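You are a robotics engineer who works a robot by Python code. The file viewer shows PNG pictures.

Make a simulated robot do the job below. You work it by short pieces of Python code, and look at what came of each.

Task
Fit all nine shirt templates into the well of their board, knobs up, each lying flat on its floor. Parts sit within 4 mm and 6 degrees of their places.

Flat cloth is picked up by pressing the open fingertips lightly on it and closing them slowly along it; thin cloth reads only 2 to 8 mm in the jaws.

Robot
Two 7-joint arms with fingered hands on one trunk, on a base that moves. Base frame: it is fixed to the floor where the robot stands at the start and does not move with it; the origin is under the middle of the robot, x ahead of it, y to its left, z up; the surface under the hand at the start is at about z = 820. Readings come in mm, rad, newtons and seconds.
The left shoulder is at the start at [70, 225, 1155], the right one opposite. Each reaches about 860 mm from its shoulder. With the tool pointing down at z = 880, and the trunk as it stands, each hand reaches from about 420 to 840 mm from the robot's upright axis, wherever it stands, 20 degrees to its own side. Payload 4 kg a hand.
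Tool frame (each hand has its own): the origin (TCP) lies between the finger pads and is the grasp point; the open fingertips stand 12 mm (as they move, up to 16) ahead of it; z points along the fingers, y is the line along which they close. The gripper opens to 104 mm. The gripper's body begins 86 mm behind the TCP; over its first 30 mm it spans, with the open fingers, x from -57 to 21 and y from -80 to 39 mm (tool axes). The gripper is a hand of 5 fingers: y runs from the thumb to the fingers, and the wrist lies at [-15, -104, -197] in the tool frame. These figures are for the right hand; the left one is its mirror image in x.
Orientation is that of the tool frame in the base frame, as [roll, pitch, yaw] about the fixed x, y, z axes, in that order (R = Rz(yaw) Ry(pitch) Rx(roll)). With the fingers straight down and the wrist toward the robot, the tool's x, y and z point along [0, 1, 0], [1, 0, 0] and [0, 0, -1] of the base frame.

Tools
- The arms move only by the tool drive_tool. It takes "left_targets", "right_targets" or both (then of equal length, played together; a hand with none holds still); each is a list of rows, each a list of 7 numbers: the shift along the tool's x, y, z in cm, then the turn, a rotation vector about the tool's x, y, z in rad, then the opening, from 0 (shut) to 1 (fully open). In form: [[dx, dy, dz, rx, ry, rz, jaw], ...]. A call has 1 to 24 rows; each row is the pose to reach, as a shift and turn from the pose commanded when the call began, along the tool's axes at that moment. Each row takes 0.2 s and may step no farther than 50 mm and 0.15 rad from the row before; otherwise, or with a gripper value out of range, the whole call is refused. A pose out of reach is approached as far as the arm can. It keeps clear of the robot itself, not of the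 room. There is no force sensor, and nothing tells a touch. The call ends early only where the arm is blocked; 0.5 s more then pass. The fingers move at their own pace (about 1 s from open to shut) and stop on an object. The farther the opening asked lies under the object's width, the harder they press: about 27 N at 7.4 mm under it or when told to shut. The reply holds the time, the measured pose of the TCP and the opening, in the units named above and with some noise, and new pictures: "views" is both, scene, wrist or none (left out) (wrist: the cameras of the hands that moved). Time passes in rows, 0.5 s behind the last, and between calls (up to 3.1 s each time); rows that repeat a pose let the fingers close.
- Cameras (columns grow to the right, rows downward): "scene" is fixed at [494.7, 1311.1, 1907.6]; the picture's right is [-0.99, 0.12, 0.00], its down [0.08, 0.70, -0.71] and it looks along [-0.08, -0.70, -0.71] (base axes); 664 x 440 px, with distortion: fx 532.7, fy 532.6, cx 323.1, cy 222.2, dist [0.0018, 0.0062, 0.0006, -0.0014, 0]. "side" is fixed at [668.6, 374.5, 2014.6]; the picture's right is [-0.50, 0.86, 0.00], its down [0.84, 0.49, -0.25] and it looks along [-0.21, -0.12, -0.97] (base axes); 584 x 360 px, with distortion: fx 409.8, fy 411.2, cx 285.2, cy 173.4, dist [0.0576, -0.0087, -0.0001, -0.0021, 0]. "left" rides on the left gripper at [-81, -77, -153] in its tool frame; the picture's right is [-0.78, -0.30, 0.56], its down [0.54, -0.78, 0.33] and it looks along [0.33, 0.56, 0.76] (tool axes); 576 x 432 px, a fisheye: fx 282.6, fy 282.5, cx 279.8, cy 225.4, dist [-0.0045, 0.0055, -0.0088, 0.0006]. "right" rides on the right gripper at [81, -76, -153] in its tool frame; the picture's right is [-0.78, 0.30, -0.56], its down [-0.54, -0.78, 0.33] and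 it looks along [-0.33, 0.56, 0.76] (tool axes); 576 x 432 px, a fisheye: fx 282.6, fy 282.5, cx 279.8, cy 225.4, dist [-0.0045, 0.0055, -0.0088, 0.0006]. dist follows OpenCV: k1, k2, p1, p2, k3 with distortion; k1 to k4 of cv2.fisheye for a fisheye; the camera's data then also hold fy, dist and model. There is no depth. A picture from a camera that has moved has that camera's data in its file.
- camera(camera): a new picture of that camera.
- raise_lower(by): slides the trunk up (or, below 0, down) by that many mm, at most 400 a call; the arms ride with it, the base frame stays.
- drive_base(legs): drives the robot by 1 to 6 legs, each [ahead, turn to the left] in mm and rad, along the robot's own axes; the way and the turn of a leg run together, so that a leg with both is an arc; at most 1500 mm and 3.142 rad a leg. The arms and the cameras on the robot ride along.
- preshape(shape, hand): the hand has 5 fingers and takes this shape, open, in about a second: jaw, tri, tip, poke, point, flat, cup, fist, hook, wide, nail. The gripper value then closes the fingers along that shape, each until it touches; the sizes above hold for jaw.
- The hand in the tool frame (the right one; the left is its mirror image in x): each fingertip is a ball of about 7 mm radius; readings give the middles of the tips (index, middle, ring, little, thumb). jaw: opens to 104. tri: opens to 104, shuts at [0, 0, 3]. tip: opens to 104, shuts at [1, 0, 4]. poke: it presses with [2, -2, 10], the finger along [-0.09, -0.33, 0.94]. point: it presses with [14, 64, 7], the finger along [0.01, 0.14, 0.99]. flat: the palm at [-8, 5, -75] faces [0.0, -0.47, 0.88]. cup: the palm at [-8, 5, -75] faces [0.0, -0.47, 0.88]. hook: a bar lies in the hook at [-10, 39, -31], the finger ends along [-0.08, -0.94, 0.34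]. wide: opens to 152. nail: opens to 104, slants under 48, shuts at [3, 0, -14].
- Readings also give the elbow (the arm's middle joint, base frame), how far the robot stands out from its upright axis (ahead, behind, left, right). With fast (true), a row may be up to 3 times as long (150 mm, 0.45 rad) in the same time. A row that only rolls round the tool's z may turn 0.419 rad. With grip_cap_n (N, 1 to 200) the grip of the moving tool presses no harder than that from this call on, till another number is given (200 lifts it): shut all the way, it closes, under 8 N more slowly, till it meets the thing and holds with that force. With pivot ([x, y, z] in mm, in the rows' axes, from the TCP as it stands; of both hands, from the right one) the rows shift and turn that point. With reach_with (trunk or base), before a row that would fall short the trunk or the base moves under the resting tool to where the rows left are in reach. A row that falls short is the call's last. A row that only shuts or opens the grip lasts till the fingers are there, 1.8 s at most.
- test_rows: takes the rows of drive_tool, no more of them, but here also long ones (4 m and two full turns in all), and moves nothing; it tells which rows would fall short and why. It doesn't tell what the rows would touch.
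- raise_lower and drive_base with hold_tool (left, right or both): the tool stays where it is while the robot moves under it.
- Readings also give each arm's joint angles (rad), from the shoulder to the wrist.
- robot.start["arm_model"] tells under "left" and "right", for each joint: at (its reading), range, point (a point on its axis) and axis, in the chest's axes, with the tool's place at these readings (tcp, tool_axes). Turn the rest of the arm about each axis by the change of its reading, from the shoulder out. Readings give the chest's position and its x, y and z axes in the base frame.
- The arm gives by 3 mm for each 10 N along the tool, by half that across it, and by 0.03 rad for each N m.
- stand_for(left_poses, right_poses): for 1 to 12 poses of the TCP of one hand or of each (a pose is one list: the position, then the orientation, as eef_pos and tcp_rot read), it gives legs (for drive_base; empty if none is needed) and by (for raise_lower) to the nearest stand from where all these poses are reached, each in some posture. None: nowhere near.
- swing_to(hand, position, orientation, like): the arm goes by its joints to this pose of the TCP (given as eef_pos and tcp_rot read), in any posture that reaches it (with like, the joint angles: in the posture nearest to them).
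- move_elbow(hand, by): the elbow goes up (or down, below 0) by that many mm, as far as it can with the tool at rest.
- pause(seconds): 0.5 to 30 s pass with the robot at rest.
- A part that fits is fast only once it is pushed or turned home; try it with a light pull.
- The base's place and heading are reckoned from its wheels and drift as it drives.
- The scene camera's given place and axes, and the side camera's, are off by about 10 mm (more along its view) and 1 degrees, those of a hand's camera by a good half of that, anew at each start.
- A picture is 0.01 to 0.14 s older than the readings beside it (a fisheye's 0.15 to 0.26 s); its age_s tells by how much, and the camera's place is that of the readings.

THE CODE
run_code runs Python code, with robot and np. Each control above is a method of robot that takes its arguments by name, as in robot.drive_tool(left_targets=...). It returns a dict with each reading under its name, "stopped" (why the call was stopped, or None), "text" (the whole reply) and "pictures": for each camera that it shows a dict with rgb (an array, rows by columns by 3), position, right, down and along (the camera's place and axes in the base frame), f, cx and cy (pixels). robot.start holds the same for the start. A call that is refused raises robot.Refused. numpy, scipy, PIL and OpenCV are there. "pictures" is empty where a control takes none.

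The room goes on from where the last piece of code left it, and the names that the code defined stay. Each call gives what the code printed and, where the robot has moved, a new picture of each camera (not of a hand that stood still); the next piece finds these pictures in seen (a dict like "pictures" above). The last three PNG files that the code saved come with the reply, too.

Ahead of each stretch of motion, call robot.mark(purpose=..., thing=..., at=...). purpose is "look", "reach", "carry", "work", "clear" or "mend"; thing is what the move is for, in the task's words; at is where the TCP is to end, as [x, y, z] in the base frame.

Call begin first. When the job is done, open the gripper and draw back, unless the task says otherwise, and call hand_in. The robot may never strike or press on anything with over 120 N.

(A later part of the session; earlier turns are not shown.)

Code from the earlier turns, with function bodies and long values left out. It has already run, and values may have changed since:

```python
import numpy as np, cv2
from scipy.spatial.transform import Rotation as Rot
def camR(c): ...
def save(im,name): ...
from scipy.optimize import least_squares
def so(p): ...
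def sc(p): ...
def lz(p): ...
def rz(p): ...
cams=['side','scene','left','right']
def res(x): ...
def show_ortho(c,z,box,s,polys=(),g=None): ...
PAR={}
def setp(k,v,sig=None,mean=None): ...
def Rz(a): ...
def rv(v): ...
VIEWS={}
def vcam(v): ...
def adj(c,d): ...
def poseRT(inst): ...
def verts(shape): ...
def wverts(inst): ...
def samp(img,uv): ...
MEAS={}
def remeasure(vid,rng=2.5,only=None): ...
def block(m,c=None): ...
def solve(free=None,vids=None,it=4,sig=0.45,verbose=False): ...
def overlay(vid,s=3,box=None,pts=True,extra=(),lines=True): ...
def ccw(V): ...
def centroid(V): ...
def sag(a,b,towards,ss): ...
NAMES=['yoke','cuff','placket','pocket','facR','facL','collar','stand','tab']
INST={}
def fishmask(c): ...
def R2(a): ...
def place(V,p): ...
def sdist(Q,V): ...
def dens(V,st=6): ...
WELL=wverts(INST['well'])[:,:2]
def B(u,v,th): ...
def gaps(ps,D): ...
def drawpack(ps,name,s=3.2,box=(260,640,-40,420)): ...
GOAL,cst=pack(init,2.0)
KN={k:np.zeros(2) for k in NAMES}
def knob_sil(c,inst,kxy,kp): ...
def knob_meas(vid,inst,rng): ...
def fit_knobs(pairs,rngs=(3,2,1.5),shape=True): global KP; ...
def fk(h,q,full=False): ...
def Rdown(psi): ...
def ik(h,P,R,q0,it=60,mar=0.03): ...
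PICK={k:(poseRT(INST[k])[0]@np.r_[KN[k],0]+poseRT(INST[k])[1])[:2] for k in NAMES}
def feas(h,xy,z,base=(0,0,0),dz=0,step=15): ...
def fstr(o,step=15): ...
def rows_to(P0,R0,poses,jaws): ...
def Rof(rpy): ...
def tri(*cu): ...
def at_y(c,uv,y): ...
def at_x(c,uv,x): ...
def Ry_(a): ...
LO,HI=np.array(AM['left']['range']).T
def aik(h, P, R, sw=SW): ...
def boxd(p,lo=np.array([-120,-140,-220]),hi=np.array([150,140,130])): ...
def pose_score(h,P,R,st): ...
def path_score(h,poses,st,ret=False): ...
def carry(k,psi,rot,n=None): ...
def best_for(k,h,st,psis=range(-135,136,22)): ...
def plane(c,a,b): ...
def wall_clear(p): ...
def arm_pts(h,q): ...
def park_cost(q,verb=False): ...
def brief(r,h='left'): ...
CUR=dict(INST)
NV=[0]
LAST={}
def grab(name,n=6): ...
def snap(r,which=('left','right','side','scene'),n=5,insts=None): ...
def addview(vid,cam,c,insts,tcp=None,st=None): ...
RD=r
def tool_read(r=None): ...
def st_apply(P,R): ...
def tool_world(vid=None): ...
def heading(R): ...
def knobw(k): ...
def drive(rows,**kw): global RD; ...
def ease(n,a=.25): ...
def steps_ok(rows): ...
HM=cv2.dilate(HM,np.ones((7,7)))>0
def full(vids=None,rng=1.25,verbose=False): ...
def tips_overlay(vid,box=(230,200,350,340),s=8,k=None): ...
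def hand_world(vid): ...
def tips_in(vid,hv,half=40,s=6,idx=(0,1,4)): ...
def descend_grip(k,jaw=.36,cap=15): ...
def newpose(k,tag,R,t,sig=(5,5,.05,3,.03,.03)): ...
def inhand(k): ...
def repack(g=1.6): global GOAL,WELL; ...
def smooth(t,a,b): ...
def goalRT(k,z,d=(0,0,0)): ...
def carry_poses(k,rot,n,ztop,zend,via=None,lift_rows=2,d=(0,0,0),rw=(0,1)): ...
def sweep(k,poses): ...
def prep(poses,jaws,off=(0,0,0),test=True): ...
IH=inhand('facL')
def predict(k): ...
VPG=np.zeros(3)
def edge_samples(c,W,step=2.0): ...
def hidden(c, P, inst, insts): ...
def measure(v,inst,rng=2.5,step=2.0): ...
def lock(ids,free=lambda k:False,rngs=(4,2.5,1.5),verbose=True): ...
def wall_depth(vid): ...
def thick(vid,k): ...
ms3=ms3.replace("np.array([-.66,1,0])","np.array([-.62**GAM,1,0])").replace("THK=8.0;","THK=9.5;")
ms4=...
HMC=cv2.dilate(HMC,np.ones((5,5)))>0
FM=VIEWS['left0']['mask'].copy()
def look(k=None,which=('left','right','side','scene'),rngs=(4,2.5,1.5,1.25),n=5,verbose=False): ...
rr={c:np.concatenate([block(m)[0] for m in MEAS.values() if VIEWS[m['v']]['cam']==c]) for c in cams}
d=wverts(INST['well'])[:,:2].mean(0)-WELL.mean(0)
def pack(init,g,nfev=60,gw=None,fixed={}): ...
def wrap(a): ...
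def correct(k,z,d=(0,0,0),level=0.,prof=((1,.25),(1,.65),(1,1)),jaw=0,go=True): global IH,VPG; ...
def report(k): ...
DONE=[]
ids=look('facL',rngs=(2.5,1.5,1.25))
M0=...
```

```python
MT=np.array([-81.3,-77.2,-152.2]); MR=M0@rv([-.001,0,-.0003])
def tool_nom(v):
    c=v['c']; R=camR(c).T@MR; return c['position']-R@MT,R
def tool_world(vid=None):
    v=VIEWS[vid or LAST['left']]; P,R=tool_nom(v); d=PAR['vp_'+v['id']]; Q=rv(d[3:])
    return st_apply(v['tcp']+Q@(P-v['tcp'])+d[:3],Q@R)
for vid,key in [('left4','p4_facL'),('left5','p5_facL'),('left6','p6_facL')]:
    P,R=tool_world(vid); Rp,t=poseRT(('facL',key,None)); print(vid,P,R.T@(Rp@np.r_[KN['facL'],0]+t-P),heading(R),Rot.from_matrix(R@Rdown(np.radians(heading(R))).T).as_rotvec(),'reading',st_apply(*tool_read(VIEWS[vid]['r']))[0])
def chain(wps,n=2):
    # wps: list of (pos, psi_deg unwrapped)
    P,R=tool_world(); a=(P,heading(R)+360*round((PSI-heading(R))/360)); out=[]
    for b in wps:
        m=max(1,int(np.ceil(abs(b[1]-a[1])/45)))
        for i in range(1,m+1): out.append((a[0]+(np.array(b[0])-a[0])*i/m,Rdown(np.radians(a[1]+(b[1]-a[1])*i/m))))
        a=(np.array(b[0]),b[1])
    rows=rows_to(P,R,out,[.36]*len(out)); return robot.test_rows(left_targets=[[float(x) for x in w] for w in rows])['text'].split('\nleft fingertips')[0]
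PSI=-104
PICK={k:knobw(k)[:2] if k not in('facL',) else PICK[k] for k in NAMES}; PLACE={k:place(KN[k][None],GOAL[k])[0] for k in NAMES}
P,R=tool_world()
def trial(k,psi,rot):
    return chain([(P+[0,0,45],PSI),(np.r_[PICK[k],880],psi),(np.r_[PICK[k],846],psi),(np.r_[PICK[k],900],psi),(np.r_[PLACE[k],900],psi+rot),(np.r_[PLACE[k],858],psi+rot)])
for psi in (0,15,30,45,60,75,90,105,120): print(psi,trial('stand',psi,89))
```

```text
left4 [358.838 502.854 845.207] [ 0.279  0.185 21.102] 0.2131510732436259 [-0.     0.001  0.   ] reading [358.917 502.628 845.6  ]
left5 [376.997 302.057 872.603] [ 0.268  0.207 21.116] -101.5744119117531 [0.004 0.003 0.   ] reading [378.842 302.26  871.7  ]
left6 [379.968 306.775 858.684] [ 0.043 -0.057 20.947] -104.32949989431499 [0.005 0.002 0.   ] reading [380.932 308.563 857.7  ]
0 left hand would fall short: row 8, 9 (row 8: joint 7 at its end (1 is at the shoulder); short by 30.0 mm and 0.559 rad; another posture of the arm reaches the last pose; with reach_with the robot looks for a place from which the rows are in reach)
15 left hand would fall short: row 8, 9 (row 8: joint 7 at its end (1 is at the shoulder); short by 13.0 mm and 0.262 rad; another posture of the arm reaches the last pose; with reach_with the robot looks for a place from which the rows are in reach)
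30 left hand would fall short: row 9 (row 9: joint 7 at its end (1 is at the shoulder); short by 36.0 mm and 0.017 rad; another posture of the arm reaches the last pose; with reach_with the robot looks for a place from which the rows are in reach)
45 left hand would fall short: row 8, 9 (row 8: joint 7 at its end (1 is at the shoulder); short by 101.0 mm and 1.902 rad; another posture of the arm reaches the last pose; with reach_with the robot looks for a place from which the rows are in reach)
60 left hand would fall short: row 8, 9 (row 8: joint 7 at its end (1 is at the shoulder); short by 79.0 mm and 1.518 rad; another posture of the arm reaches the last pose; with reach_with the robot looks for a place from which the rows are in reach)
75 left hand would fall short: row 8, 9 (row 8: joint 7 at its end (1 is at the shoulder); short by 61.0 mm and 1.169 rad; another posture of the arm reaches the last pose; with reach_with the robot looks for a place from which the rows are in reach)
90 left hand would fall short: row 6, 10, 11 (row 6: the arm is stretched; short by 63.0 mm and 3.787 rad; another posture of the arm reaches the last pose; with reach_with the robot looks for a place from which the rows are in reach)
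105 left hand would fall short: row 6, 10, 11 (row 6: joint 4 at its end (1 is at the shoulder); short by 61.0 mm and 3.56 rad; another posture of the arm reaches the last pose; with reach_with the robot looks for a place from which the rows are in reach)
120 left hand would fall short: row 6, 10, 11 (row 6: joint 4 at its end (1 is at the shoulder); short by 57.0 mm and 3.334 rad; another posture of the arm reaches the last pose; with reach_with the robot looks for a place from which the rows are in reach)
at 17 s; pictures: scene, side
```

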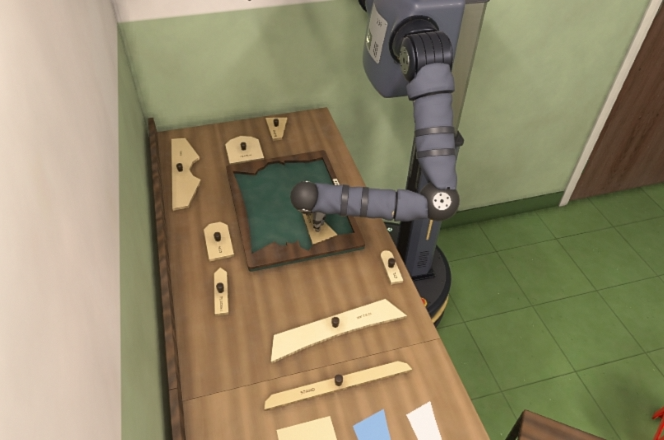

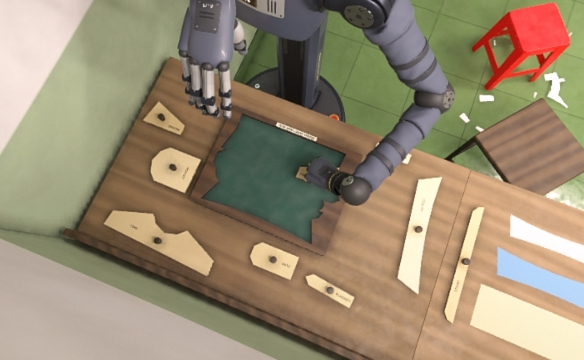

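```python
STN=(74.,4.,.092)
def qtab(xy,z,psi,dz=147,sws=(0,20,40,60,80,100,120),br=None):
    Rb=Rz(STN[2]);o=np.array([STN[0],STN[1],1155.8+dz]); r=aik('left',Rb.T@(np.r_[xy,z]-o),Rb.T@Rdown(np.radians(psi)),np.radians(sws))
    if r is None: print(' psi',psi,'out'); return
    for b in ([0,1] if br is None else [br]):
        for i,s in enumerate(sws):
            q=r[0][b,i]; m=np.minimum(q-LO,HI-q).min()
            if m>-.15: print(' psi',psi,'br',b,'sw',s,q.round(2),'m %.2f'%m)
print('place')
for psi in (45,60,75,90,120,175,-171): qtab(PLACE['stand'],858,psi,sws=(0,30,60,90,120))
print('pick')
for psi in (-30,-15,0,85,100): qtab(PICK['stand'],846,psi,dz=60 if psi<=0 else 147,sws=(0,30,60,90,120))
```

```text
place
 psi 45 br 0 sw 0 [-0.01  0.   -0.42  1.91 -0.57 -1.58  1.01] m 0.40
 psi 45 br 0 sw 30 [ 0.23  0.35 -0.79  1.91 -0.24 -1.76  1.42] m 0.25
 psi 45 br 0 sw 60 [ 0.62  0.56 -1.28  1.91  0.14 -1.78  1.86] m 0.23
 psi 45 br 0 sw 90 [ 1.11  0.56 -1.87  1.91  0.49 -1.64  2.28] m 0.36
 psi 45 br 0 sw 120 [ 1.5   0.34 -2.37  1.91  0.75 -1.39  2.64] m 0.20
 psi 45 br 1 sw 0 [-0.01  0.   -0.42  1.91  2.57  1.58 -2.13] m 0.29
 psi 45 br 1 sw 30 [ 0.23  0.35 -0.79  1.91  2.9   1.76 -1.73] m -0.04
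 psi 45 br 1 sw 60 [ 0.62  0.56 -1.28  1.91 -3.    1.78 -1.28] m -0.14
 psi 45 br 1 sw 90 [ 1.11  0.56 -1.87  1.91 -2.66  1.64 -0.86] m 0.21
 psi 45 br 1 sw 120 [ 1.5   0.34 -2.37  1.91 -2.39  1.39 -0.5 ] m 0.20
 psi 60 br 0 sw 0 [ 0.06 -0.03 -0.46  1.83 -0.65 -1.74  1.25] m 0.27
 psi 60 br 0 sw 30 [ 0.3   0.29 -0.83  1.83 -0.24 -1.92  1.65] m 0.09
 psi 60 br 0 sw 60 [ 0.68  0.49 -1.31  1.83  0.23 -1.92  2.1 ] m 0.09
 psi 60 br 0 sw 90 [ 1.13  0.48 -1.87  1.83  0.64 -1.74  2.5 ] m 0.27
 psi 60 br 0 sw 120 [ 1.5   0.27 -2.34  1.83  0.95 -1.43  2.79] m 0.21
 psi 60 br 1 sw 0 [ 0.06 -0.03 -0.46  1.83  2.5   1.74 -1.89] m 0.27
 psi 60 br 1 sw 30 [ 0.3   0.29 -0.83  1.83  2.91  1.92 -1.5 ] m -0.04
 psi 60 br 1 sw 60 [ 0.68  0.49 -1.31  1.83 -2.91  1.92 -1.04] m -0.05
 psi 60 br 1 sw 90 [ 1.13  0.48 -1.87  1.83 -2.5   1.74 -0.64] m 0.27
 psi 60 br 1 sw 120 [ 1.5   0.27 -2.34  1.83 -2.19  1.43 -0.35] m 0.22
 psi 75 br 0 sw 0 [ 0.13 -0.07 -0.46  1.74 -0.68 -1.89  1.47] m 0.12
 psi 75 br 0 sw 30 [ 0.36  0.24 -0.84  1.74 -0.19 -2.06  1.87] m -0.05
 psi 75 br 0 sw 60 [ 0.72  0.43 -1.32  1.74  0.35 -2.03  2.33] m -0.02
 psi 75 br 0 sw 90 [ 1.15  0.42 -1.85  1.74  0.8  -1.8   2.7 ] m 0.21
 psi 75 br 0 sw 120 [ 1.5   0.23 -2.32  1.74  1.15 -1.46  2.92] m 0.08
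 psi 75 br 1 sw 0 [ 0.13 -0.07 -0.46  1.74  2.46  1.89 -1.67] m 0.12
 psi 75 br 1 sw 30 [ 0.36  0.24 -0.84  1.74  2.95  2.06 -1.27] m -0.09
 psi 75 br 1 sw 60 [ 0.72  0.43 -1.32  1.74 -2.79  2.03 -0.81] m -0.02
 psi 75 br 1 sw 90 [ 1.15  0.42 -1.85  1.74 -2.34  1.8  -0.45] m 0.21
 psi 75 br 1 sw 120 [ 1.5   0.23 -2.32  1.74 -1.99  1.46 -0.22] m 0.24
 psi 90 br 0 sw 0 [ 0.2  -0.1  -0.45  1.64 -0.67 -2.02  1.69] m -0.02
 psi 90 br 0 sw 60 [ 0.76  0.37 -1.31  1.64  0.49 -2.1   2.56] m -0.09
 psi 90 br 0 sw 90 [ 1.16  0.38 -1.83  1.64  0.96 -1.84  2.88] m 0.12
 psi 90 br 0 sw 120 [ 1.49  0.2  -2.3   1.64  1.33 -1.48  3.04] m -0.04
 psi 90 br 1 sw 0 [ 0.2  -0.1  -0.45  1.64  2.47  2.02 -1.45] m -0.02
 psi 90 br 1 sw 60 [ 0.76  0.37 -1.31  1.64 -2.65  2.1  -0.58] m -0.09
 psi 90 br 1 sw 90 [ 1.16  0.38 -1.83  1.64 -2.18  1.84 -0.26] m 0.17
 psi 90 br 1 sw 120 [ 1.49  0.2  -2.3   1.64 -1.81  1.48 -0.1 ] m 0.27
 psi 120 br 0 sw 60 [ 0.82  0.31 -1.26  1.43  0.78 -2.15  3.01] m -0.14
 psi 120 br 0 sw 90 [ 1.16  0.33 -1.77  1.43  1.26 -1.85 -3.07] m -0.07
 psi 120 br 0 sw 120 [ 1.47  0.18 -2.26  1.43  1.65 -1.5  -3.03] m -0.03
 psi 120 br 1 sw 60 [ 0.82  0.31 -1.26  1.43 -2.36  2.15 -0.13] m -0.14
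 psi 120 br 1 sw 90 [ 1.16  0.33 -1.77  1.43 -1.88  1.85  0.07] m 0.16
 psi 120 br 1 sw 120 [ 1.47  0.18 -2.26  1.43 -1.49  1.5   0.11] m 0.31
 psi 175 br 0 sw 60 [ 0.85  0.34 -1.13  1.21  1.26 -2.   -2.5 ] m 0.00
 psi 175 br 0 sw 90 [ 1.15  0.38 -1.68  1.21  1.7  -1.7  -2.48] m 0.31
 psi 175 br 0 sw 120 [ 1.43  0.28 -2.21  1.21  2.13 -1.41 -2.58] m 0.36
 psi 175 br 1 sw 60 [ 0.85  0.34 -1.13  1.21 -1.88  2.    0.64] m 0.00
 psi 175 br 1 sw 90 [ 1.15  0.38 -1.68  1.21 -1.45  1.7   0.67] m 0.31
 psi 175 br 1 sw 120 [ 1.43  0.28 -2.21  1.21 -1.02  1.41  0.57] m 0.36
 psi -171 br 0 sw 60 [ 0.84  0.37 -1.09  1.2   1.35 -1.93 -2.32] m 0.08
 psi -171 br 0 sw 90 [ 1.14  0.43 -1.65  1.2   1.78 -1.62 -2.31] m 0.38
 psi -171 br 0 sw 120 [ 1.43  0.33 -2.2   1.2   2.22 -1.35 -2.44] m 0.36
 psi -171 br 1 sw 60 [ 0.84  0.37 -1.09  1.2  -1.79  1.93  0.83] m 0.08
 psi -171 br 1 sw 90 [ 1.14  0.43 -1.65  1.2  -1.36  1.62  0.83] m 0.38
 psi -171 br 1 sw 120 [ 1.43  0.33 -2.2   1.2  -0.92  1.35  0.7 ] m 0.36
pick
 psi -30 out
 psi -15 br 0 sw 0 [ 0.51  0.88  0.95  0.63  0.65 -1.59 -1.53] m 0.42
 psi -15 br 0 sw 30 [ 0.32  1.    0.6   0.63  1.14 -1.46 -1.42] m 0.54
 psi -15 br 0 sw 60 [ 0.19  1.14  0.21  0.63  1.63 -1.3  -1.39] m 0.60
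 psi -15 br 0 sw 90 [ 0.21  1.3  -0.31  0.63  2.15 -1.14 -1.44] m 0.60
 psi -15 br 0 sw 120 [ 0.74  1.41 -1.33  0.63  2.71 -1.03 -1.59] m 0.15
 psi -15 br 1 sw 0 [ 0.51  0.88  0.95  0.63 -2.5   1.59  1.62] m 0.37
 psi -15 br 1 sw 30 [ 0.32  1.    0.6   0.63 -2.    1.46  1.72] m 0.54
 psi -15 br 1 sw 60 [ 0.19  1.14  0.21  0.63 -1.51  1.3   1.75] m 0.60
 psi -15 br 1 sw 90 [ 0.21  1.3  -0.31  0.63 -1.    1.14  1.7 ] m 0.60
 psi -15 br 1 sw 120 [ 0.74  1.41 -1.33  0.63 -0.43  1.03  1.56] m 0.60
 psi 0 br 0 sw 0 [ 0.39  0.77  1.03  0.89  0.62 -1.54 -1.24] m 0.47
 psi 0 br 0 sw 30 [ 0.14  0.91  0.74  0.89  1.07 -1.36 -1.09] m 0.64
 psi 0 br 0 sw 60 [-0.08  1.09  0.46  0.89  1.52 -1.14 -1.02] m 0.86
 psi 0 br 0 sw 90 [-0.26  1.29  0.14  0.89  2.02 -0.91 -1.07] m 0.85
 psi 0 br 0 sw 120 [ 0.09  1.51 -0.68  0.89  2.63 -0.74 -1.29] m 0.23
 psi 0 br 1 sw 0 [ 0.39  0.77  1.03  0.89 -2.53  1.54  1.9 ] m 0.34
 psi 0 br 1 sw 30 [ 0.14  0.91  0.74  0.89 -2.07  1.36  2.05] m 0.64
 psi 0 br 1 sw 60 [-0.08  1.09  0.46  0.89 -1.62  1.14  2.12] m 0.86
 psi 0 br 1 sw 90 [-0.26  1.29  0.14  0.89 -1.13  0.91  2.07] m 0.86
 psi 0 br 1 sw 120 [ 0.09  1.51 -0.68  0.89 -0.51  0.74  1.85] m 0.86
 psi 85 br 0 sw 0 [ 0.31  0.42  0.9   1.17 -0.28 -1.11  0.48] m 0.82
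 psi 85 br 0 sw 30 [ 0.1   0.63  0.56  1.17  0.01 -1.15  0.8 ] m 0.86
 psi 85 br 0 sw 60 [-0.05  0.89  0.22  1.17  0.3  -1.1   1.13] m 0.91
 psi 85 br 0 sw 90 [-0.04  1.16 -0.23  1.17  0.58 -0.97  1.44] m 1.04
 psi 85 br 0 sw 120 [ 0.62  1.38 -1.32  1.17  0.82 -0.78  1.73] m 1.14
 psi 85 br 1 sw 0 [ 0.31  0.42  0.9   1.17  2.86  1.11 -2.67] m 0.00
 psi 85 br 1 sw 60 [-0.05  0.89  0.22  1.17 -2.84  1.1  -2.02] m 0.02
 psi 85 br 1 sw 90 [-0.04  1.16 -0.23  1.17 -2.57  0.97 -1.7 ] m 0.30
 psi 85 br 1 sw 120 [ 0.62  1.38 -1.32  1.17 -2.32  0.78 -1.41] m 0.54
 psi 100 br 0 sw 0 [ 0.36  0.43  0.83  1.11 -0.45 -1.19  0.8 ] m 0.81
 psi 100 br 0 sw 30 [ 0.18  0.64  0.48  1.11 -0.1  -1.27  1.09] m 0.74
 psi 100 br 0 sw 60 [ 0.07  0.9   0.1   1.11  0.25 -1.25  1.38] m 0.76
 psi 100 br 0 sw 90 [ 0.16  1.16 -0.43  1.11  0.59 -1.13  1.66] m 0.87
 psi 100 br 0 sw 120 [ 0.84  1.32 -1.53  1.11  0.91 -0.94  1.9 ] m 1.04
 psi 100 br 1 sw 0 [ 0.36  0.43  0.83  1.11  2.69  1.19 -2.34] m 0.17
 psi 100 br 1 sw 60 [ 0.07  0.9   0.1   1.11 -2.89  1.25 -1.76] m -0.03
 psi 100 br 1 sw 90 [ 0.16  1.16 -0.43  1.11 -2.55  1.13 -1.48] m 0.31
 psi 100 br 1 sw 120 [ 0.84  1.32 -1.53  1.11 -2.23  0.94 -1.24] m 0.63
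at 17 s; pictures: none, as the robot has not moved
```

```python
def trial(k,psi,rot,dd=0,via=None):
    u=np.array([0,0,dd]); P,R=tool_world()
    mid=[] if via is None else [(np.r_[via,900]+u,psi+rot/2)]
    return chain([(P+[0,0,45]+u,PSI),(np.r_[PICK[k],880]+u,psi),(np.r_[PICK[k],845]+u,psi),(np.r_[PICK[k],895]+u,psi)]+mid+[(np.r_[PLACE[k],895]+u,psi+rot),(np.r_[PLACE[k],858]+u,psi+rot)]).replace('another posture of the arm reaches the last pose; with reach_with the robot looks for a place from which the rows are in reach','').replace('(1 is at the shoulder)','')[:170]
for dz in (30,60,90,120):
    for psi in (-25,-15,-5): print('stand',dz,psi,trial('stand',psi,89,147-dz))
for dz in (30,60,90):
    for psi in (-10,5,20): print('yoke',dz,psi,trial('yoke',psi,-177,147-dz))
for dz in (30,60,90):
    print(dz)
    for psi in (64,74): qtab(PLACE['stand'],858,psi,dz,(0,60,75,90,105,120),0)
```

```text
stand 30 -25 every row is in reach
stand 30 -15 every row is in reach
stand 30 -5 left hand would fall short: row 8, 9 (row 8: joint 7 at its end ; short by 33.0 mm and 0.611 rad; )
stand 60 -25 every row is in reach
stand 60 -15 every row is in reach
stand 60 -5 left hand would fall short: row 8, 9 (row 8: joint 7 at its end ; short by 30.0 mm and 0.611 rad; )
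stand 90 -25 left hand would fall short: row 4 (row 4: the arm is stretched; short by 26.0 mm and 0.0 rad; )
stand 90 -15 every row is in reach
stand 90 -5 left hand would fall short: row 8, 9 (row 8: joint 7 at its end ; short by 33.0 mm and 0.628 rad; )
stand 120 -25 left hand would fall short: row 3, 4 (row 3: the arm is stretched; short by 11.0 mm and 0.035 rad; )
stand 120 -15 every row is in reach
stand 120 -5 left hand would fall short: row 8, 9 (row 8: joint 7 at its end ; short by 33.0 mm and 0.628 rad; )
yoke 30 -10 every row is in reach
yoke 30 5 every row is in reach
yoke 30 20 every row is in reach
yoke 60 -10 every row is in reach
yoke 60 5 every row is in reach
yoke 60 20 every row is in reach
yoke 90 -10 every row is in reach
yoke 90 5 every row is in reach
yoke 90 20 every row is in reach
30
 psi 64 br 0 sw 0 [ 0.22 -0.11 -0.45  2.03 -0.75 -2.07  1.05] m -0.06
 psi 64 br 0 sw 75 [ 1.09  0.53 -1.48  2.03  0.69 -2.11  2.36] m -0.10
 psi 64 br 0 sw 90 [ 1.34  0.53 -1.75  2.03  0.9  -1.94  2.54] m 0.06
 psi 64 br 0 sw 105 [ 1.57  0.46 -2.01  2.03  1.07 -1.75  2.67] m 0.26
 psi 64 br 0 sw 120 [ 1.77  0.35 -2.24  2.03  1.2  -1.55  2.77] m 0.24
 psi 74 br 0 sw 0 [ 0.26 -0.13 -0.45  1.96 -0.8  -2.15  1.18] m -0.14
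 psi 74 br 0 sw 90 [ 1.34  0.49 -1.74  1.96  1.   -1.98  2.68] m 0.02
 psi 74 br 0 sw 105 [ 1.57  0.42 -2.    1.96  1.17 -1.79  2.79] m 0.21
 psi 74 br 0 sw 120 [ 1.76  0.32 -2.22  1.96  1.32 -1.57  2.87] m 0.14
60
 psi 64 br 0 sw 0 [ 0.17 -0.08 -0.45  1.98 -0.72 -2.    1.12] m 0.01
 psi 64 br 0 sw 75 [ 1.04  0.53 -1.51  1.98  0.63 -2.05  2.36] m -0.04
 psi 64 br 0 sw 90 [ 1.29  0.51 -1.79  1.98  0.84 -1.9   2.54] m 0.11
 psi 64 br 0 sw 105 [ 1.51  0.44 -2.04  1.98  1.01 -1.72  2.68] m 0.29
 psi 64 br 0 sw 120 [ 1.7   0.32 -2.27  1.98  1.15 -1.52  2.79] m 0.21
 psi 74 br 0 sw 0 [ 0.21 -0.11 -0.46  1.92 -0.76 -2.08  1.26] m -0.08
 psi 74 br 0 sw 75 [ 1.06  0.49 -1.51  1.92  0.73 -2.1   2.52] m -0.10
 psi 74 br 0 sw 90 [ 1.29  0.48 -1.78  1.92  0.94 -1.94  2.69] m 0.07
 psi 74 br 0 sw 105 [ 1.51  0.41 -2.03  1.92  1.12 -1.75  2.8 ] m 0.20
 psi 74 br 0 sw 120 [ 1.7   0.29 -2.25  1.92  1.27 -1.55  2.89] m 0.12
90
 psi 64 br 0 sw 0 [ 0.13 -0.06 -0.46  1.93 -0.69 -1.92  1.19] m 0.09
 psi 64 br 0 sw 60 [ 0.76  0.49 -1.27  1.93  0.34 -2.09  2.14] m -0.08
 psi 64 br 0 sw 75 [ 1.    0.52 -1.54  1.93  0.58 -1.99  2.36] m 0.02
 psi 64 br 0 sw 90 [ 1.24  0.5  -1.82  1.93  0.78 -1.85  2.55] m 0.15
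 psi 64 br 0 sw 105 [ 1.45  0.42 -2.07  1.93  0.95 -1.68  2.69] m 0.31
 psi 64 br 0 sw 120 [ 1.63  0.3  -2.3   1.93  1.09 -1.5   2.81] m 0.19
 psi 74 br 0 sw 0 [ 0.18 -0.09 -0.46  1.87 -0.72 -2.01  1.33] m -0.01
 psi 74 br 0 sw 75 [ 1.01  0.48 -1.54  1.87  0.67 -2.05  2.52] m -0.04
 psi 74 br 0 sw 90 [ 1.24  0.46 -1.81  1.87  0.89 -1.89  2.69] m 0.11
 psi 74 br 0 sw 105 [ 1.45  0.39 -2.06  1.87  1.06 -1.71  2.81] m 0.19
 psi 74 br 0 sw 120 [ 1.63  0.27 -2.28  1.87  1.22 -1.52  2.9 ] m 0.10
at 17 s; pictures: scene, side
```

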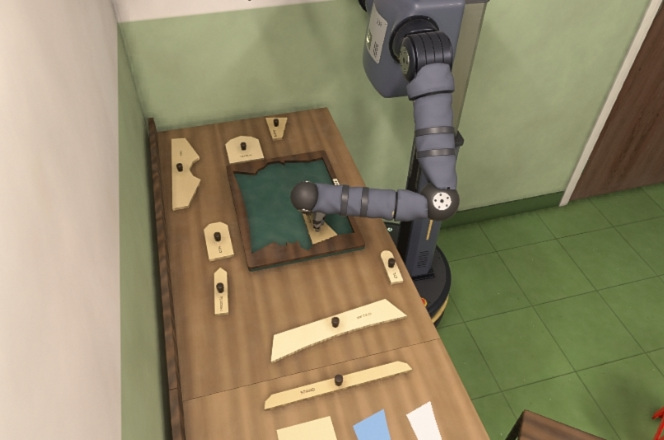

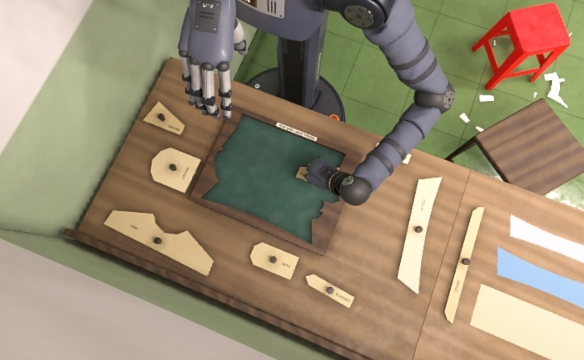

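```python
GRIP=np.array([.2,.1,21.5])
def leave_poses(Pend,psi,n,ztop=905,open_=.33,via=None,jaw=.36,release=True):
    P,R=tool_world(); h0=heading(R)+360*round((PSI-heading(R))/360); Rt=R@Rdown(np.radians(h0)).T; w=Rot.from_matrix(Rt).as_rotvec()
    ps=[(P,R)] if release else []; ps+=[(P+[0,0,10],R),(P+[0,0,30],R)]; js=[open_]*len(ps)
    via=(P[:2]+Pend[:2])/2 if via is None else np.array(via,float); z0=P[2]+30
    for i,s in enumerate(ease(n,.2)):
        xy=(1-s)**2*P[:2]+2*s*(1-s)*via+s*s*Pend[:2]; u=(i+1)/n
        z=z0+(ztop-z0)*smooth(u,-.1,.3)+(Pend[2]-ztop)*smooth(u,.65,1)
        ps.append((np.r_[xy,z],rv(w*(1-s))@Rdown(np.radians(h0+(psi-h0)*s)))); js.append(jaw)
    return ps,js
def hover_pt(k,psi,dz=28): return knobw(k)-Rdown(np.radians(psi))@GRIP+[0,0,dz]
def settle(k,z=None):
    R,t=poseRT(CUR[k]); p=PAR[CUR[k][1]]; key='pf_'+k; setp(key,[p[0],p[1],p[2],0,0,0],[3,3,.03,1e-3,1e-6,1e-6]); CUR[k]=(k,key,'zw')
    if k not in DONE: DONE.append(k)
setp('zw',837.5,3)
Pe=hover_pt('stand',-20)+[0,0,87]
ps,js=leave_poses(Pe,-20,14,ztop=Pe[2]); rows=prep(ps,js)
robot.mark(purpose='clear',thing='facing template (left)',at=[380,307,890])
robot.mark(purpose='reach',thing='stand template',at=hover_pt('stand',-20,0).round().tolist())
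drive(rows); PSI=-20; settle('facL')
RD=robot.raise_lower(by=-87); brief(RD); brief(RD,'right')
ids=look('facL',verbose=True); report('facL')
P,R=tool_world(); print('knob',R.T@(knobw('stand')-P),heading(R))
save(overlay(ids[0],2.5),'a.png')
```

```text
17 (np.float64(40.6), np.float64(0.123))
every row is in reach
t 22.2 stop None | pos [390.3, 764.2, 959.3] rot [-3.141, 0.003, 1.22] w 35.2 | q [0.321, 1.134, 0.276, 0.588, 1.478, -1.442, -1.452] el [156.7, 539.9, 1180.8] | trunk [73.7, 4.2, 1303.5] base [72.9, -0.4, 0.092]
["left joints allow a turn about the tool's z of: [0.0, -3.316]"]
t 23.8 stop None | pos [390.4, 764.3, 874.7] rot [-3.139, 0.001, 1.22] w 35.2 | q [0.316, 1.14, 0.264, 0.59, 1.492, -1.436, -1.452] el [156.6, 540.7, 1097.6] | trunk [73.8, 3.4, 1214.2] base [72.9, -0.4, 0.092]
t 23.8 stop None | pos [459.9, 145.0, 1338.9] rot [3.029, -0.093, 1.887] w 103.6 | q [2.197, 0.105, -1.189, 1.667, 1.503, -1.728, 1.424] el [426.3, -205.7, 1417.5] | trunk [73.8, 3.4, 1214.2] base [72.9, -0.4, 0.092]
left7 542 mad 0.157 out 0.01
right7 660 mad 0.103 out 0.01
side7 821 mad 0.090 out 0.00
scene7 696 mad 0.125 out 0.02
facL pose [380.548 302.399  -1.8    -0.      0.     -0.   ] sd [0.145 0.211 0.004 0.001 0.    0.   ] n {'right7': 69, 'side7': 51, 'scene7': 45}
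vp [ 2.401  0.2   -0.558 -0.001  0.001 -0.001]
facL err [ 1.01  0.59 -0.88] ztop -0.0 (837.5..837.5) knob in hand [-432.7  147.8   34.2] gaps {'well': np.float64(0.33)}
knob [ 0.039 -2.429 47.937] -20.065072671949956
at 24 s; pictures: scene, right, left, side, a.png
```

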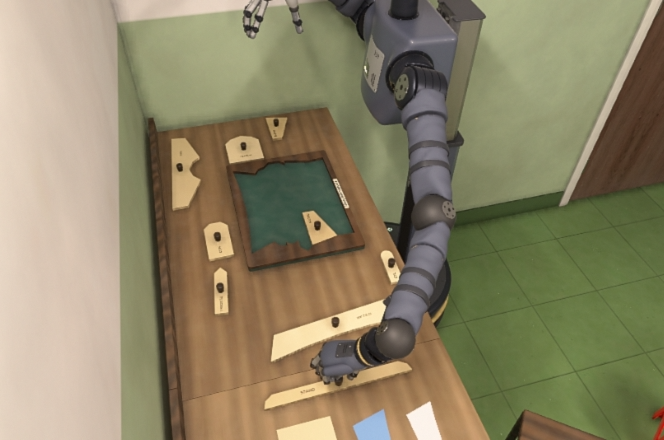

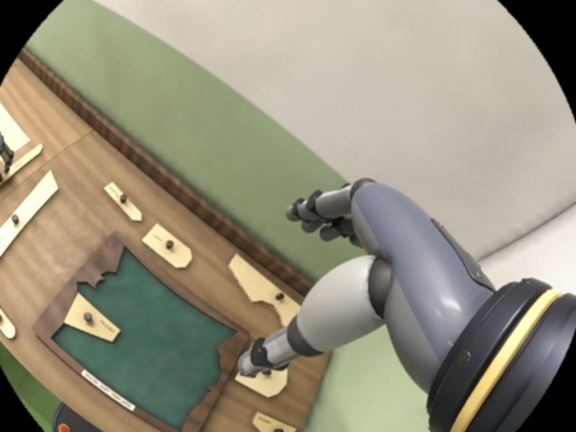

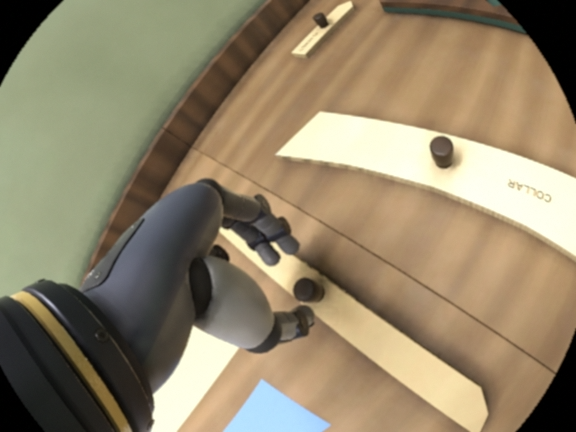

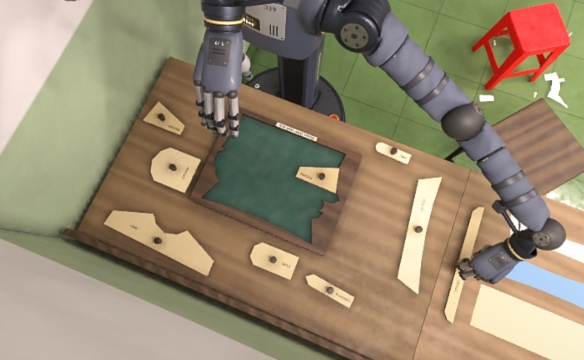

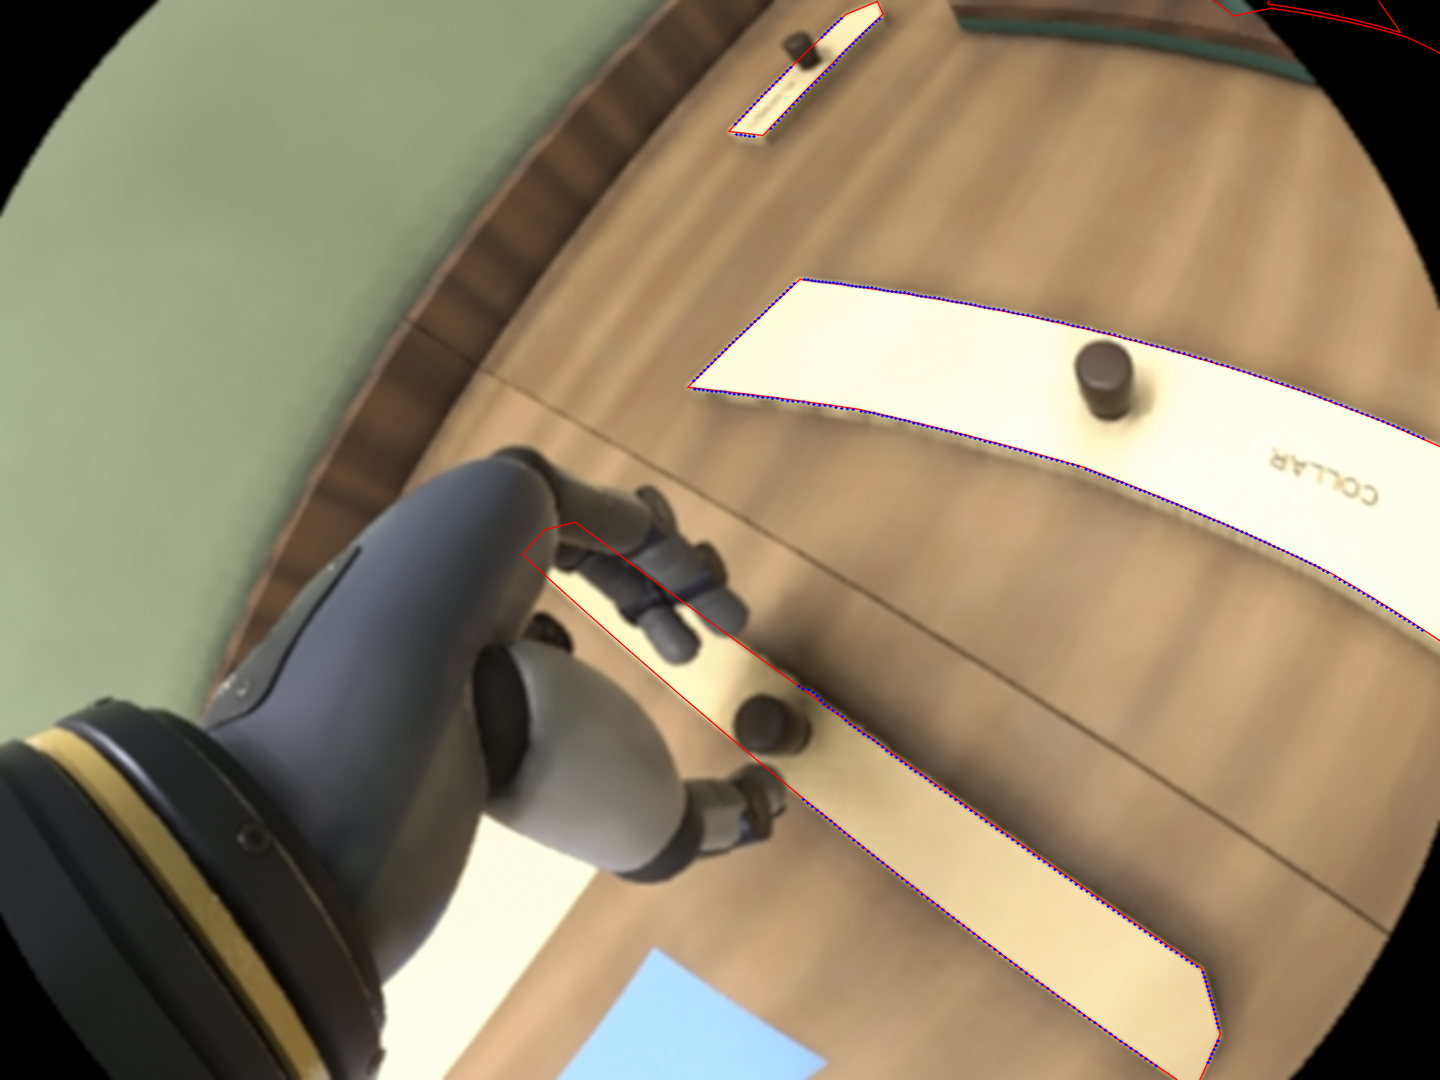

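```python
def refit(ids,rep=True,g=2.0):
    w0=wverts(INST['well'])[:,:2]; sd=full(ids,1.5); sd=full(ids,1.25); w1=wverts(INST['well'])[:,:2]
    a=w0-w0.mean(0);b=w1-w1.mean(0); th=np.arctan2(np.sum(a[:,0]*b[:,1]-a[:,1]*b[:,0]),np.sum(a*b))
    for k in GOAL: GOAL[k][:2]=R2(th)@(GOAL[k][:2]-w0.mean(0))+w1.mean(0); GOAL[k][2]+=th
    global WELL; WELL=w1
    if rep: repack(g)
    print('zt,zr,zw',PAR['zt'],PAR['zr'],PAR['zw'],sd['zw'],'cam',PAR['cam_left'])
refit(ids); report('facL')
fit_knobs([('left7',INST['stand']),('left7',INST['collar'])]+[(vid,INST[k]) for vid in ['left0','right0','side1','scene0','right1'] for k in NAMES if (vid,k) not in [('right0','facR'),('side1','facL'),('right1','pocket')]],rngs=(1.5,),shape=False)
robot.mark(purpose='reach',thing='stand template',at=hover_pt('stand',-20,0).round().tolist())
descend_grip('stand'); print(RD['left_fingertips'])
newpose('stand',NV[0]+1,*poseRT(CUR['stand']),sig=(5,5,.05,.5,.004,.004)); ids=look('stand'); print(PAR['p0_stand'],inhand('stand')[2])
```

```text
yoke-well 0.40; pocket-well 56.14; pocket-yoke 0.49; pocket-stand 1.71; pocket-tab 1.61; collar-well 0.95; collar-stand 1.98; stand-well 0.58; stand-tab 1.87; cuff-well 0.40; cuff-pocket 1.63; cuff-stand 1.79; cuff-facR 1.88; placket-well 0.61; placket-pocket 1.63; placket-tab 1.91; tab-well 0.83; facL-well 1.18; facL-yoke 1.79; facL-pocket 1.71; facL-placket 1.83; facR-well 1.01; facR-yoke 1.74; facR-pocket 1.20
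zt,zr,zw [824.029] [835.85] [836.004] [0.897] cam [-3.184 -1.984 -0.737 -0.002 -0.001 -0.007]
facL err [ 0.77  0.62 -0.92] ztop -0.0 (836.0..836.0) knob in hand [-431.7  148.1   35.4] gaps {'well': np.float64(0.34)}
[ 6.934  9.363 17.165 20.859] 0.12380199287076998 {'yoke': [7.8, -0.4], 'cuff': [0.3, -1.2], 'placket': [0.5, -0.8], 'pocket': [0.0, 0.1], 'facR': [1.3, -5.1], 'facL': [-4.1, -0.8], 'collar': [0.3, -3.3], 'stand': [-0.3, -0.7], 'tab': [0.4, -1.8]}
descend [ 0.466 -2.95  26.155] [-0.002  0.     0.   ]
t 26.1 stop None | pos [387.4, 765.1, 845.1] rot [-3.139, 0.001, 1.22] w 8.6 | q [0.382, 1.11, 0.227, 0.485, 1.466, -1.41, -1.534] el [165.2, 535.0, 1089.0] | trunk [74.2, 3.8, 1214.2] base [72.9, -0.4, 0.092]
["left joints allow a turn about the tool's z of: [0.0, -3.142]"]
[[-8.6, 9.3, 3.7], [8.8, 12.6, 4.9], [25.0, -7.1, -55.9], [36.9, -7.6, -61.5], [-0.3, -15.2, 2.9]]
stand pose [386.307 766.739   0.    823.587  -0.001  -0.002] sd [0.286 0.086 0.001 0.214 0.004 0.002] n {'left8': 195, 'right8': 44, 'side8': 102, 'scene8': 106}
vp [-0.834 -0.788  0.015  0.002  0.    -0.   ]
[387.076 766.236  -0.001  -0.     -0.      0.   ] [ 1.5   -1.29  21.573]
at 26 s; pictures: scene, left, side
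```

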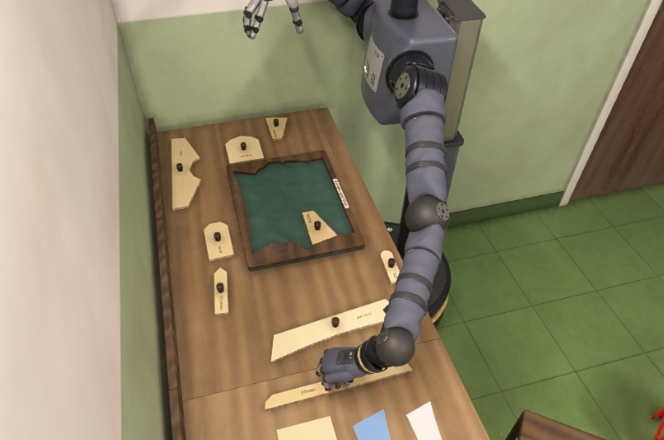

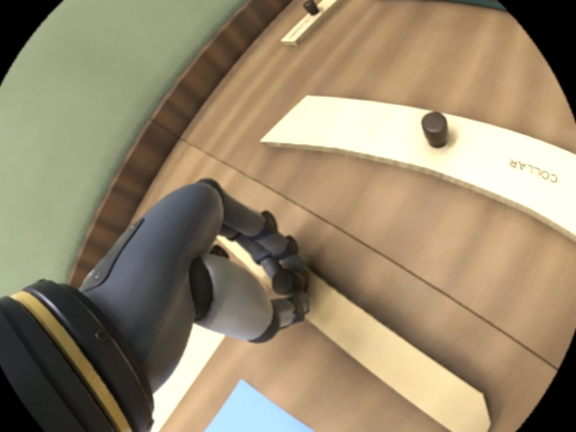

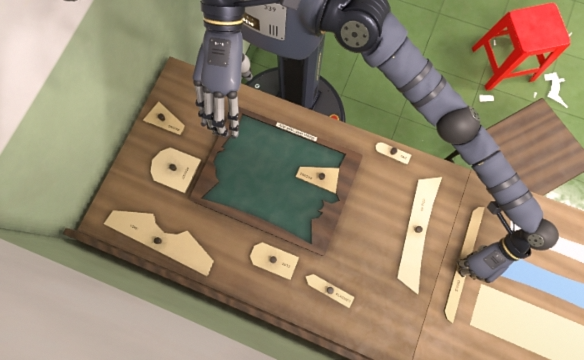

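```python
THK=9.0
def sweep(k,poses):
    P,R=tool_world(); Rh,th,_=inhand(k); D=dens(verts(k),8); V=np.c_[D,np.full(len(D),-THK)]; worst={}
    ps=[(P,R)]+poses
    for i in range(len(ps)-1):
        for u in (.25,.5,.75,1):
            Pi=ps[i][0]*(1-u)+ps[i+1][0]*u; Ri=ps[i][1]@rv(u*Rot.from_matrix(ps[i][1].T@ps[i+1][1]).as_rotvec()); W=(V@Rh.T+th)@Ri.T+Pi
            def put(n,val): worst[n]=min(worst.get(n,(1e9,0)),(round(float(val),1),i))
            for l in NAMES:
                if l==k: continue
                kw=knobw(l); put(l,max(sdist(kw[None,:2],W[:,:2])[0]-10,W[:,2].min()-kw[2]-21))
            put('wall',wall_clear(W).min()); put('backrim',(830-0.14*(W[:,1])-W[:,0]).min())
    return {a:b for a,b in worst.items() if b[0]<45}
def go_carry(k,rows,rngs=(8,5,3,1.5,1.25)):
    global IH
    IH=inhand(k); P,_=tool_world(); robot.mark(purpose='carry',thing=THING[k],at=np.r_[PLACE[k],857].round().tolist())
    for i in range(0,len(rows),24): drive(rows[i:i+24])
    P,R=st_apply(*tool_read()); newpose(k,NV[0]+1,R@IH[0],P+R@IH[1]); ids=look(k,rngs=rngs,verbose=True); report(k); return ids
THING={'facL':'facing template (left)','facR':'facing template (right)','stand':'stand template','collar':'collar template','yoke':'yoke template','cuff':'cuff template','placket':'placket template','tab':'tab template','pocket':'pocket template'}
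ps=carry_poses('stand',89,21,882,853,via=(470,520)); print(sweep('stand',ps)); rows=prep(ps,0)
```

```text
{'facL': (15.7, 12), 'collar': (27.7, 5)}
21 (np.float64(36.9), np.float64(0.089))
every row is in reach
at 26 s; pictures: scene, side
```

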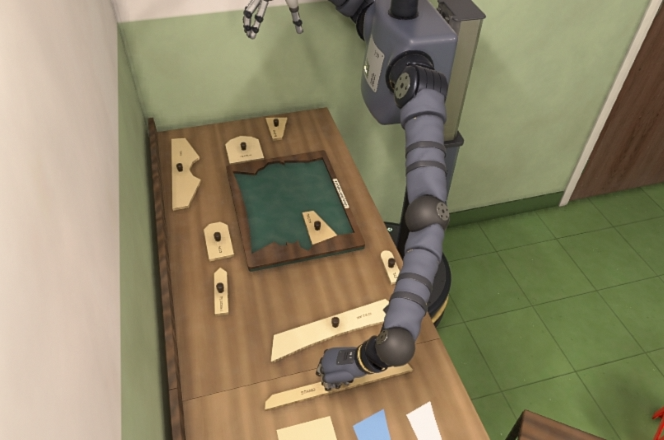

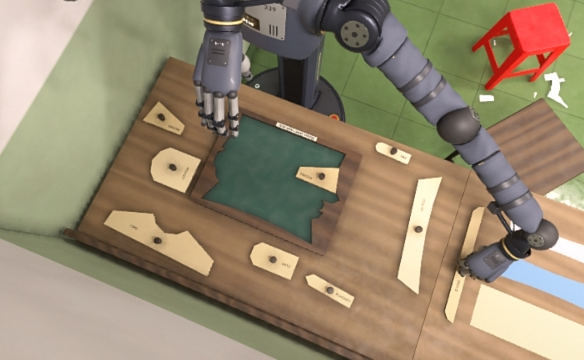

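```python
ps=carry_poses('stand',89,20,884,856,via=(470,520)); rows=prep(ps,0,test=False)
ids=go_carry('stand',rows); PSI=69
save(overlay(ids[0],2.5),'a.png'); save(overlay(ids[2],5,(170,90,390,280)),'b.png')
```

```text
20 (np.float64(38.9), np.float64(0.094))
t 31.4 stop None | pos [510.5, 200.4, 880.4] rot [-3.138, 0.004, 2.772] w 8.8 | q [1.269, 0.527, -1.688, 1.986, 0.878, -1.986, 2.56] el [389.9, 406.5, 1129.6] | trunk [74.7, 3.2, 1216.2] base [72.9, -0.5, 0.092]
["left joints allow a turn about the tool's z of: [2.094, -0.524]"]
left9 847 mad 0.209 out 0.05
right9 475 mad 0.090 out 0.01
side9 735 mad 0.090 out 0.00
scene9 590 mad 0.102 out 0.01
stand pose [506.158 201.164   1.546 858.456  -0.035   0.008] sd [0.18  0.358 0.002 0.908 0.007 0.023] n {'left9': 187, 'side9': 81, 'scene9': 49}
vp [-0.229  0.969 -1.209  0.002 -0.001 -0.002]
stand err [-0.73  4.19 -0.22] ztop 858.5 (852.9..864.4) knob in hand [ 1.7  0.1 21.2] gaps {'well': np.float64(-3.29)}
at 31 s; pictures: scene, left, side, a.png, b.png
```

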